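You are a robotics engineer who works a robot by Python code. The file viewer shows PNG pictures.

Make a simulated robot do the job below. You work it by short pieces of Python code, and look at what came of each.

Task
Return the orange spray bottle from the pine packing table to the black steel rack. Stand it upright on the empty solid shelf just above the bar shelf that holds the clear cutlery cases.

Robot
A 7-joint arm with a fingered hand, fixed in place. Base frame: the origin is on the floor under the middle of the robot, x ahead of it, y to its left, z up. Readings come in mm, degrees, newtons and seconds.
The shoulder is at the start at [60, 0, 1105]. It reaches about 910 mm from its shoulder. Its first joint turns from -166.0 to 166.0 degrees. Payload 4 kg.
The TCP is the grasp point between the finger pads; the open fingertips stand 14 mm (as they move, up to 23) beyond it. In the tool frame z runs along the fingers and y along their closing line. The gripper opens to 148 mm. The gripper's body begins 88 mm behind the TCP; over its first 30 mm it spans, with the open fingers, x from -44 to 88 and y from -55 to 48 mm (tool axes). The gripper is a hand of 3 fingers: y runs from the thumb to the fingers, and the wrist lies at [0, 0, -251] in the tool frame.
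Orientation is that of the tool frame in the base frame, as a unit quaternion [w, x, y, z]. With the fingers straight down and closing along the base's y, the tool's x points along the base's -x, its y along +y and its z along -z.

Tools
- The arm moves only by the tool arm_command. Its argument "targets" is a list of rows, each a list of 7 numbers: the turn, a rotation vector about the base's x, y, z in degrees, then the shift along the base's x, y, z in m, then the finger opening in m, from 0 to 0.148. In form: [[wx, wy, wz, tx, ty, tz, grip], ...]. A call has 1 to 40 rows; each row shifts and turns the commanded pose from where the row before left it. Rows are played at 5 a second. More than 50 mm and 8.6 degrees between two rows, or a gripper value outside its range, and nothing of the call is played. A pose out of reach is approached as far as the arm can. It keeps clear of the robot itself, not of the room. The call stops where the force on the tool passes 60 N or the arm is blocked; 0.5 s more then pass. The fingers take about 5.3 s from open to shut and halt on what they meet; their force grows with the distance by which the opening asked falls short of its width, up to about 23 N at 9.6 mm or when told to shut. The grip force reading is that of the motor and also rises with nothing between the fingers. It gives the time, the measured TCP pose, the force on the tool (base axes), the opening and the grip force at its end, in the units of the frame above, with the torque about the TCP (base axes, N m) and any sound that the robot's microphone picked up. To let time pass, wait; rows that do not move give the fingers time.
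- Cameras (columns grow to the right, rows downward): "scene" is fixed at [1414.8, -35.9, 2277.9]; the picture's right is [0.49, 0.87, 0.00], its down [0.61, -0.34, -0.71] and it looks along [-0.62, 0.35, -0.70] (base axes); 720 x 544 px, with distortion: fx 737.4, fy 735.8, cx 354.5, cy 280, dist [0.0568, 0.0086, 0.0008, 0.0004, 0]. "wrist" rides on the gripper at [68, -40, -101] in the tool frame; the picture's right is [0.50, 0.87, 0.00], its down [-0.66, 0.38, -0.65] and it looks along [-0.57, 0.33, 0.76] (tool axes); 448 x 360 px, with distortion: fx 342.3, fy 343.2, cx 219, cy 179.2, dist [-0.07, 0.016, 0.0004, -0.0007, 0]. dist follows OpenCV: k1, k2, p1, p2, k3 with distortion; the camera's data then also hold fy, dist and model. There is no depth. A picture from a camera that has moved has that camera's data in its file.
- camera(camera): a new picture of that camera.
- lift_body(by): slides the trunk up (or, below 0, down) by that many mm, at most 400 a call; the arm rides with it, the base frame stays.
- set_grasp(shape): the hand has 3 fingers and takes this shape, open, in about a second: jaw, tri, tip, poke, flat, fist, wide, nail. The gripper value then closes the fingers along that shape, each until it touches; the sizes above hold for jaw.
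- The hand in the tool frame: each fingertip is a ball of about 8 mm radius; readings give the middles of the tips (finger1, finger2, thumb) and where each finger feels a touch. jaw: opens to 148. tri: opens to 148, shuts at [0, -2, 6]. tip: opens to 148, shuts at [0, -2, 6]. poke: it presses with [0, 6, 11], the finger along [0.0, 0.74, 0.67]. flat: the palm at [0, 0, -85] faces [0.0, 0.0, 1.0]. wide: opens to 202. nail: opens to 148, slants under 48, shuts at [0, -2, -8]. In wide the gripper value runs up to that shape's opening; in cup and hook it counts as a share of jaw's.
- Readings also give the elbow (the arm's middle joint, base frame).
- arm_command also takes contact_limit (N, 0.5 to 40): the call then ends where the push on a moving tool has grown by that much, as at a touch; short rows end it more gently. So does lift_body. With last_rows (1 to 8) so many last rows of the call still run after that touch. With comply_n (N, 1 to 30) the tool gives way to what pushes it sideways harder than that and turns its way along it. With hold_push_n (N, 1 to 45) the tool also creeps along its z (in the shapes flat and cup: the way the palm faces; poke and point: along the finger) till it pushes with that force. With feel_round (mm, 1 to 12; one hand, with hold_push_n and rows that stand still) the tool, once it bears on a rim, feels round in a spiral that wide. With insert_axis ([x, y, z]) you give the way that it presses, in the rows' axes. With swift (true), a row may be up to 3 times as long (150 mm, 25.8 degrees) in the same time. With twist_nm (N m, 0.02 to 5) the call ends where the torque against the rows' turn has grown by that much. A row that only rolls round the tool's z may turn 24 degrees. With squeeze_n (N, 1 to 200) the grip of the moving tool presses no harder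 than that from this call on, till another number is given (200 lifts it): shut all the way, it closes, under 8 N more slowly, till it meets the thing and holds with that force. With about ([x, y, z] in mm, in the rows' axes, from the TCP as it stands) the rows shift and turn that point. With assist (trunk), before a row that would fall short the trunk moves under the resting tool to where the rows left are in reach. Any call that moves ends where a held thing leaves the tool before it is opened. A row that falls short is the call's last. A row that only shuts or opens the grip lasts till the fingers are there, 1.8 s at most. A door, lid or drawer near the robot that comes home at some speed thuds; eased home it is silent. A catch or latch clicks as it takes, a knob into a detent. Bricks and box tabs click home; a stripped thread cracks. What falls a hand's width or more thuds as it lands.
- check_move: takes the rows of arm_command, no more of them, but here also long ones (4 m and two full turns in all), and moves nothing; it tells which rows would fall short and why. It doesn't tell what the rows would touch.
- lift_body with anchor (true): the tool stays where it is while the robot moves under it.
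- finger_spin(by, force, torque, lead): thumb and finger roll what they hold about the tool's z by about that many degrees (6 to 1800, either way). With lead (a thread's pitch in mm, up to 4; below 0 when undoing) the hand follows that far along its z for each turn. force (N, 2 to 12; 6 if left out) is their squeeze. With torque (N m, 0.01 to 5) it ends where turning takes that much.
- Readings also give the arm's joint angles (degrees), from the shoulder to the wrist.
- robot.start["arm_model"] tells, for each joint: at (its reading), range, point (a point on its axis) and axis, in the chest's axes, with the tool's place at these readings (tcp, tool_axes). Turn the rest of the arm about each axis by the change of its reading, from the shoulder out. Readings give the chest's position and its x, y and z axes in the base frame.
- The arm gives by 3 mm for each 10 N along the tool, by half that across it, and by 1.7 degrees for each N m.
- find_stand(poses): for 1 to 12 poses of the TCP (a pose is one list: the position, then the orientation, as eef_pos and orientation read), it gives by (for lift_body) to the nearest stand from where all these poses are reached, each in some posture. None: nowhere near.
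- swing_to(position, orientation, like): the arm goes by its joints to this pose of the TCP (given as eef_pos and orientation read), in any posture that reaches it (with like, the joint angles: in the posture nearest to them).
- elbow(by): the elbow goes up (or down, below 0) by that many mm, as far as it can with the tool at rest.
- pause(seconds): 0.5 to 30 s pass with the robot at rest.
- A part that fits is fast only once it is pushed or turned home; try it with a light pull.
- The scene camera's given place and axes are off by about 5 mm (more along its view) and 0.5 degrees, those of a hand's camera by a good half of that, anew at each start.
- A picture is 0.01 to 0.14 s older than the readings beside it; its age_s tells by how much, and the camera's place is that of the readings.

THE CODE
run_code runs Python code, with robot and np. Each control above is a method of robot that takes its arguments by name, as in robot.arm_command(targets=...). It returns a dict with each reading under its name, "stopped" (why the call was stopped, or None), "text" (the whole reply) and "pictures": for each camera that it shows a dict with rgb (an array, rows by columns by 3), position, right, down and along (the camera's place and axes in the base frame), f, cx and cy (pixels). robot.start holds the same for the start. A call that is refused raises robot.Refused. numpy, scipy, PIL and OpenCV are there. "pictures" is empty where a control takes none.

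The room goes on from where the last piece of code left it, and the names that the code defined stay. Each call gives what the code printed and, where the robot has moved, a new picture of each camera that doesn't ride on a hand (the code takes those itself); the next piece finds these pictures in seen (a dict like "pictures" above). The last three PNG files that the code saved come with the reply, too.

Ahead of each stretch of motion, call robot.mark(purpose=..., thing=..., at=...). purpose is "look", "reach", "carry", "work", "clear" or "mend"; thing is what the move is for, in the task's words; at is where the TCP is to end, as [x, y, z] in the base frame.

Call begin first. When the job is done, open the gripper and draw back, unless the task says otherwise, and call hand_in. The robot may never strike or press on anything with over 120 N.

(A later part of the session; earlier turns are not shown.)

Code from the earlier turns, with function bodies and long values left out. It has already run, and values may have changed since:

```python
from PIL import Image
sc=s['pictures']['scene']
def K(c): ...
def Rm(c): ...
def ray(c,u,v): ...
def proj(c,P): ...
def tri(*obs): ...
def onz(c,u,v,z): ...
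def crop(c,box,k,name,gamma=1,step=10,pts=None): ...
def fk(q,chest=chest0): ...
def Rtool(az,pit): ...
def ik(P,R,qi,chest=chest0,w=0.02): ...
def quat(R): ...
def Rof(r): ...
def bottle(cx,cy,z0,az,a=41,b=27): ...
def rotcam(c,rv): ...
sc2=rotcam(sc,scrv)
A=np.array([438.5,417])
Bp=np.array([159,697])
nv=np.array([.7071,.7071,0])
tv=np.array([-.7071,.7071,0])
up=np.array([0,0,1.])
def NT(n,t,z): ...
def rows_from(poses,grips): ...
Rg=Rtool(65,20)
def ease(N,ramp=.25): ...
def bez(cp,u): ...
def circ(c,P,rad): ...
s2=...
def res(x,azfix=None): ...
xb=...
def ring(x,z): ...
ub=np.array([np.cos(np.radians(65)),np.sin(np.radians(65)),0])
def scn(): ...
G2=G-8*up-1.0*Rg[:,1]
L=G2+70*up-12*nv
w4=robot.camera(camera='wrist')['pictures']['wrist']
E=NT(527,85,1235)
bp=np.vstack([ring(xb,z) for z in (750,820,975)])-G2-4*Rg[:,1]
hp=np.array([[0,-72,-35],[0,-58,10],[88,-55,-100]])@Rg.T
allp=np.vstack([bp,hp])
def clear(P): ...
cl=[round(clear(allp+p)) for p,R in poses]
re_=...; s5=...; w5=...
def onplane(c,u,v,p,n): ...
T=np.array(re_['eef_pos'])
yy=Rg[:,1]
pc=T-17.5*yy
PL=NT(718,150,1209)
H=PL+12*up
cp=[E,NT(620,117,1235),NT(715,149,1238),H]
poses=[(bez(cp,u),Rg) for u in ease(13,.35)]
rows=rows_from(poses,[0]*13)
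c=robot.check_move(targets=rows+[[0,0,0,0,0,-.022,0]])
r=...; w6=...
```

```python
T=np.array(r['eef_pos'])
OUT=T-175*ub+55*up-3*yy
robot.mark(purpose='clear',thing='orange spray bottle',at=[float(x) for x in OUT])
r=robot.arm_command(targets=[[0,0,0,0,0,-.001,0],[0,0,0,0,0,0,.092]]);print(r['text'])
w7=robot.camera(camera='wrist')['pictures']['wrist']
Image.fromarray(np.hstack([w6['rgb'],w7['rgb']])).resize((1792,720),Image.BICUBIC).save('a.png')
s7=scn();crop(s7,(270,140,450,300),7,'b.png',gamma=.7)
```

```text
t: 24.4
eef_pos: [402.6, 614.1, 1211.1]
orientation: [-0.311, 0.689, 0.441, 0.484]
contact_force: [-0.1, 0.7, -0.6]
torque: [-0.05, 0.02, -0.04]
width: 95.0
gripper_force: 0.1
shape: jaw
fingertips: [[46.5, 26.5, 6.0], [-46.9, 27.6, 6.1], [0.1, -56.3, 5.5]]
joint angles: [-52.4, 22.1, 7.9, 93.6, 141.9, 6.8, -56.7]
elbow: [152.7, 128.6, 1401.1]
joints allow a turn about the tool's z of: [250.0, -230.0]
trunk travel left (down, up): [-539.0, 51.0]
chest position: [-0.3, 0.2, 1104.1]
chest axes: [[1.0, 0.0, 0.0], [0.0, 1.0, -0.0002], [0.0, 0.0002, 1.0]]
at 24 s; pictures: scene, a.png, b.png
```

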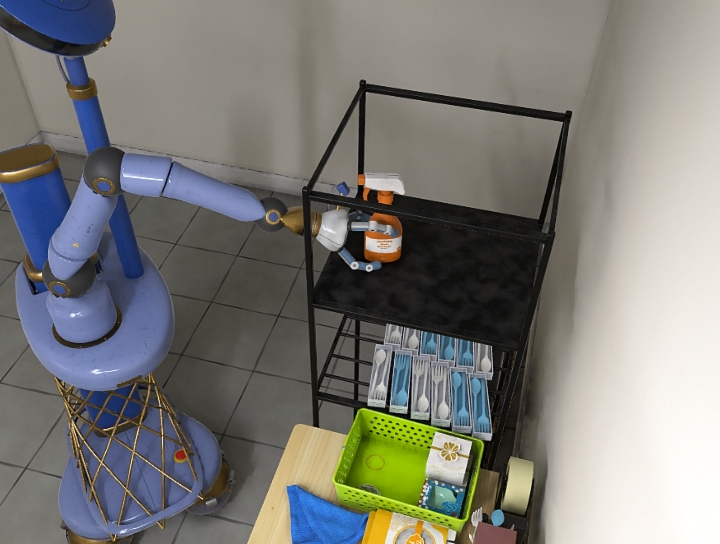

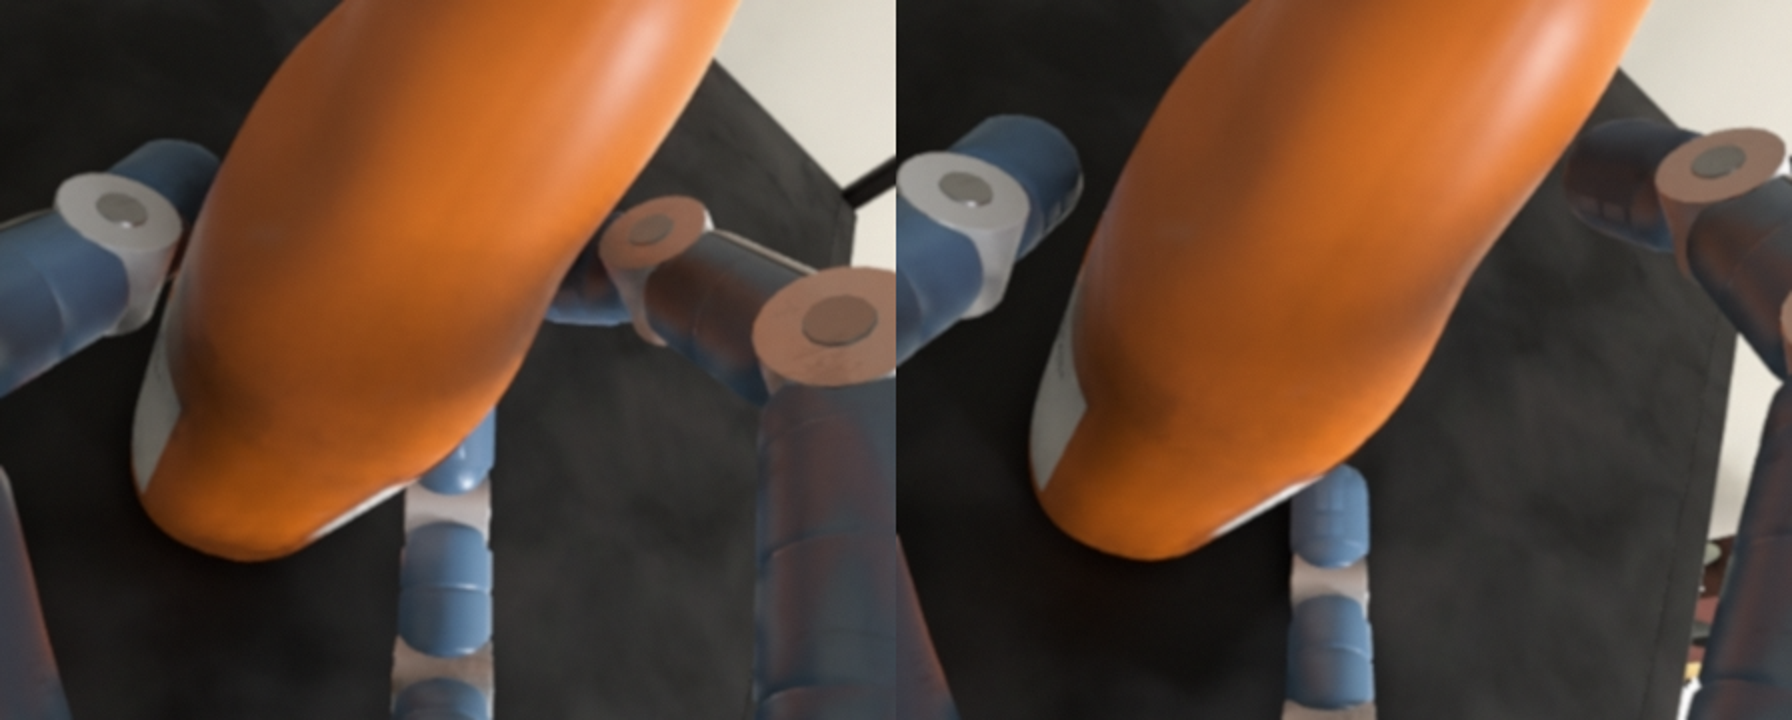

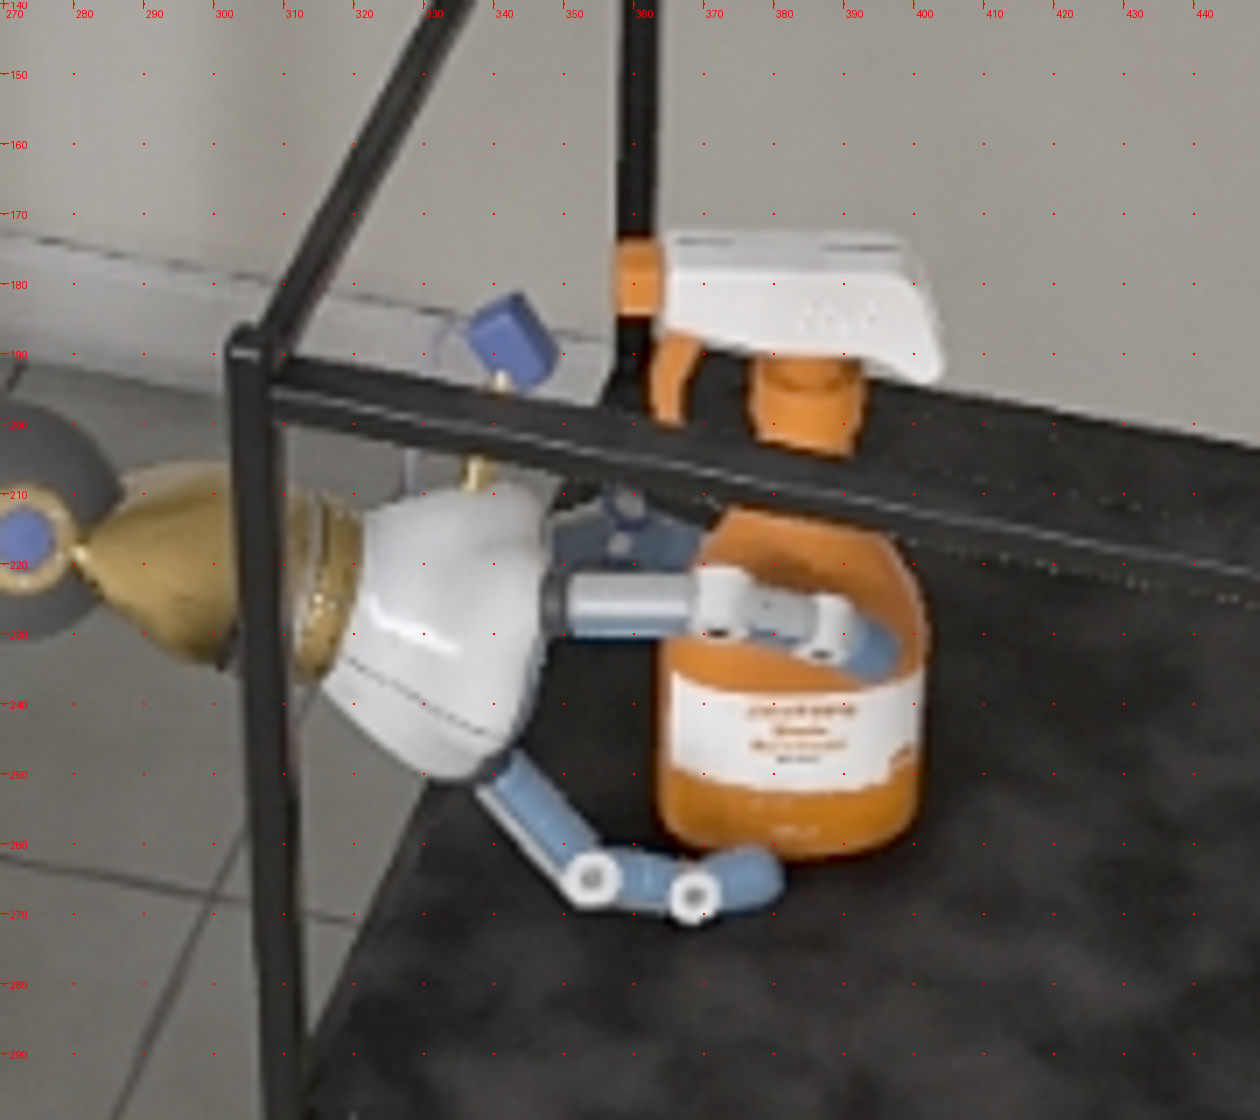

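```python
T=np.array(r['eef_pos']);u60=np.array([.5,.866,0])
OUT=T-205*u60+50*up-3*yy
robot.mark(purpose='clear',thing='orange spray bottle',at=[float(x) for x in OUT])
cp=[T,T-50*u60+30*up-4*yy,OUT]
N=15
poses=[(bez(cp,u),Rg) for u in ease(N,.35)]
gr=[.096,.096,.100,.104,.109,.114,.119,.124,.129,.134,.139,.144,.148,.148,.148]
print([round(p[2]-1149-((g*500+8+6)*.866*.94+8)) for (p,_),g in zip(poses[1:],gr)])
rows=rows_from(poses,gr)
c=robot.check_move(targets=rows);print(c['text'])
if 'every row is in reach' in c['text']:
    r=robot.arm_command(targets=rows);print(r['text'])
    w8=robot.camera(camera='wrist')['pictures']['wrist']
    Image.fromarray(w8['rgb']).resize((896,720),Image.BICUBIC).save('a.png')
    s8=scn();crop(s8,(230,140,450,320),6,'b.png',gamma=.7)
    Image.fromarray(np.hstack([sc['rgb'][60:,230:600],s8['rgb'][60:,230:600]])).resize((1480,968),Image.BICUBIC).save('c.png')
```

```text
[4, 7, 9, 11, 14, 17, 20, 22, 24, 26, 28, 29, 30, 32, 32]
every row is in reach
fingertips at the last pose, as now bent (base frame): [[331.0, 446.0, 1303.0], [317.0, 417.0, 1214.0], [249.0, 466.0, 1259.0]]
t: 28.2
eef_pos: [297.6, 437.4, 1261.4]
orientation: [-0.31, 0.69, 0.44, 0.484]
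contact_force: [0.2, 0.3, 1.8]
torque: [0.0, 0.01, -0.01]
width: 147.7
gripper_force: 0.0
shape: jaw
fingertips: [[70.4, 41.0, 5.7], [-71.3, 41.2, 6.7], [0.1, -81.6, 5.6]]
joint angles: [-51.0, -14.8, 5.9, 127.6, 109.8, 9.1, -21.5]
elbow: [22.9, -38.8, 1440.1]
joints allow a turn about the tool's z of: [250.0, -160.0]
trunk travel left (down, up): [-539.0, 51.0]
chest position: [-0.4, 0.1, 1103.9]
chest axes: [[1.0, 0.0, 0.0], [0.0, 1.0, -0.0001], [0.0, 0.0001, 1.0]]
at 28 s; pictures: scene, a.png, b.png, c.png
```

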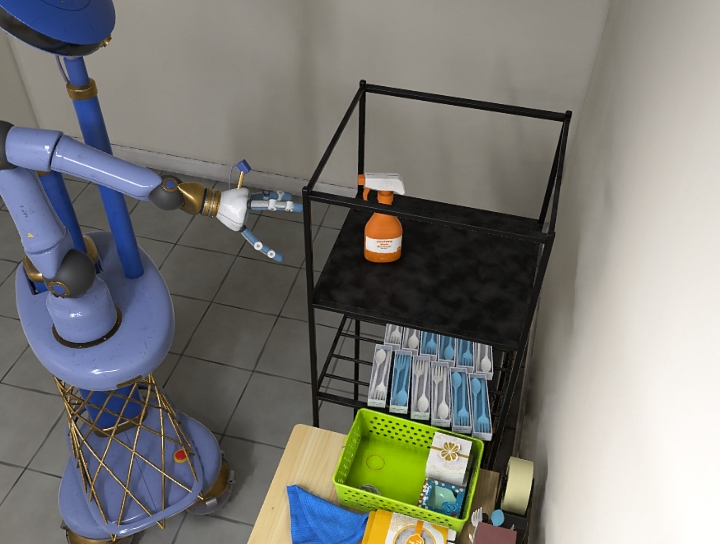

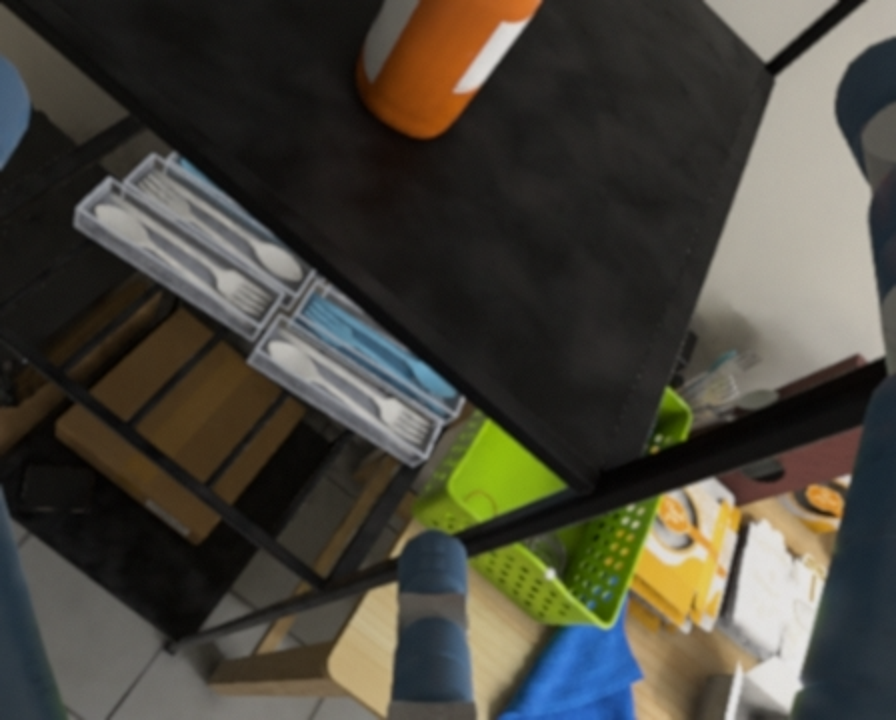

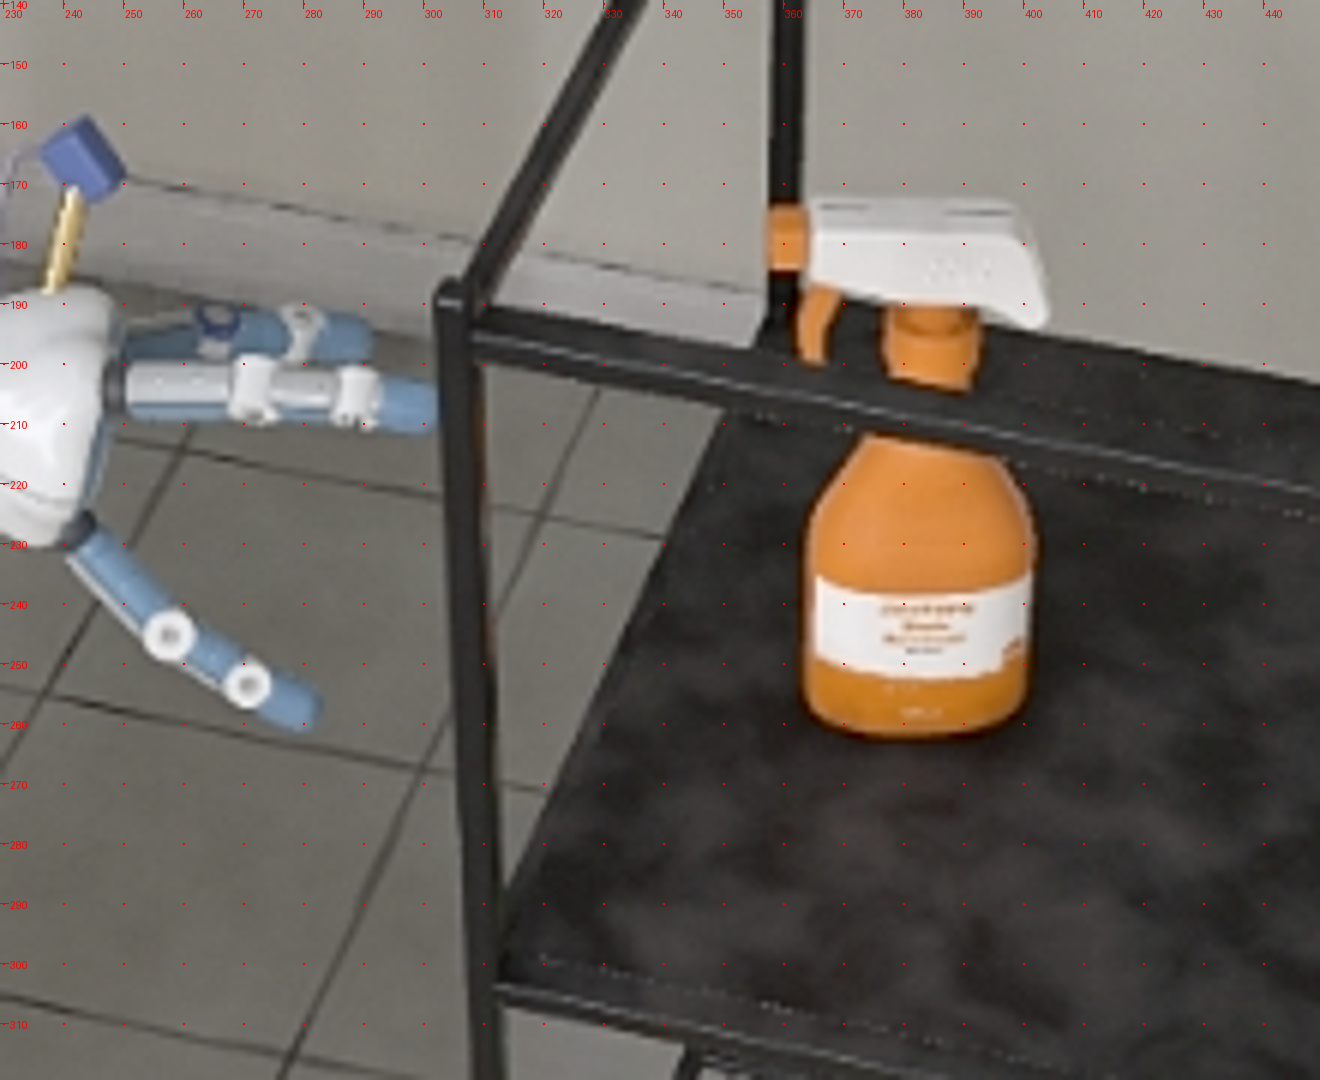

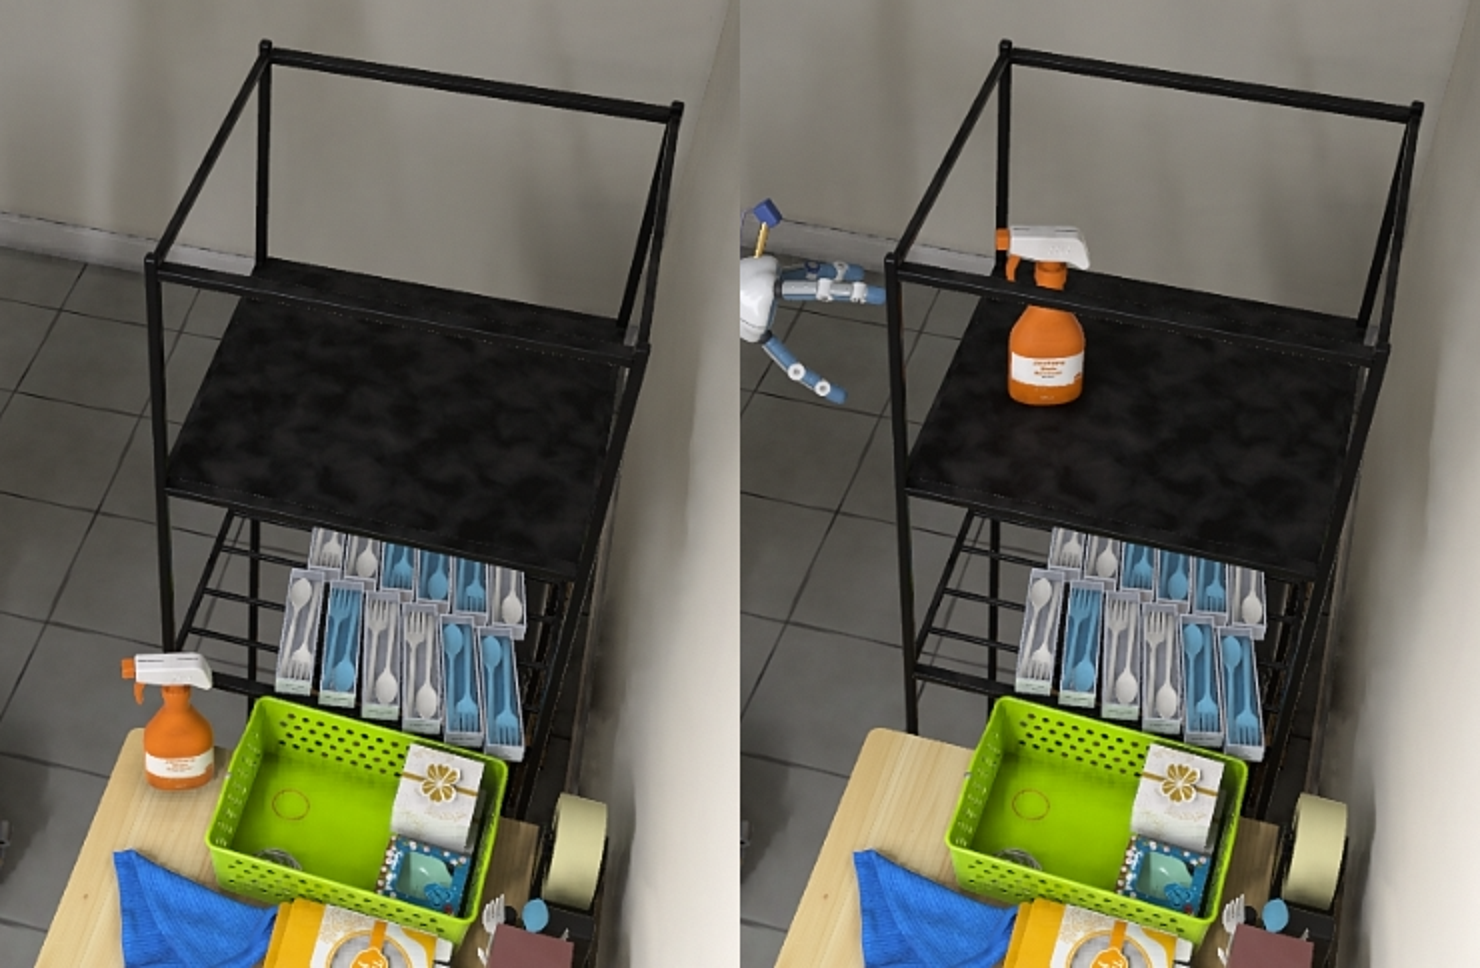

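Request:
hand_in()

```text
Handed in.
```

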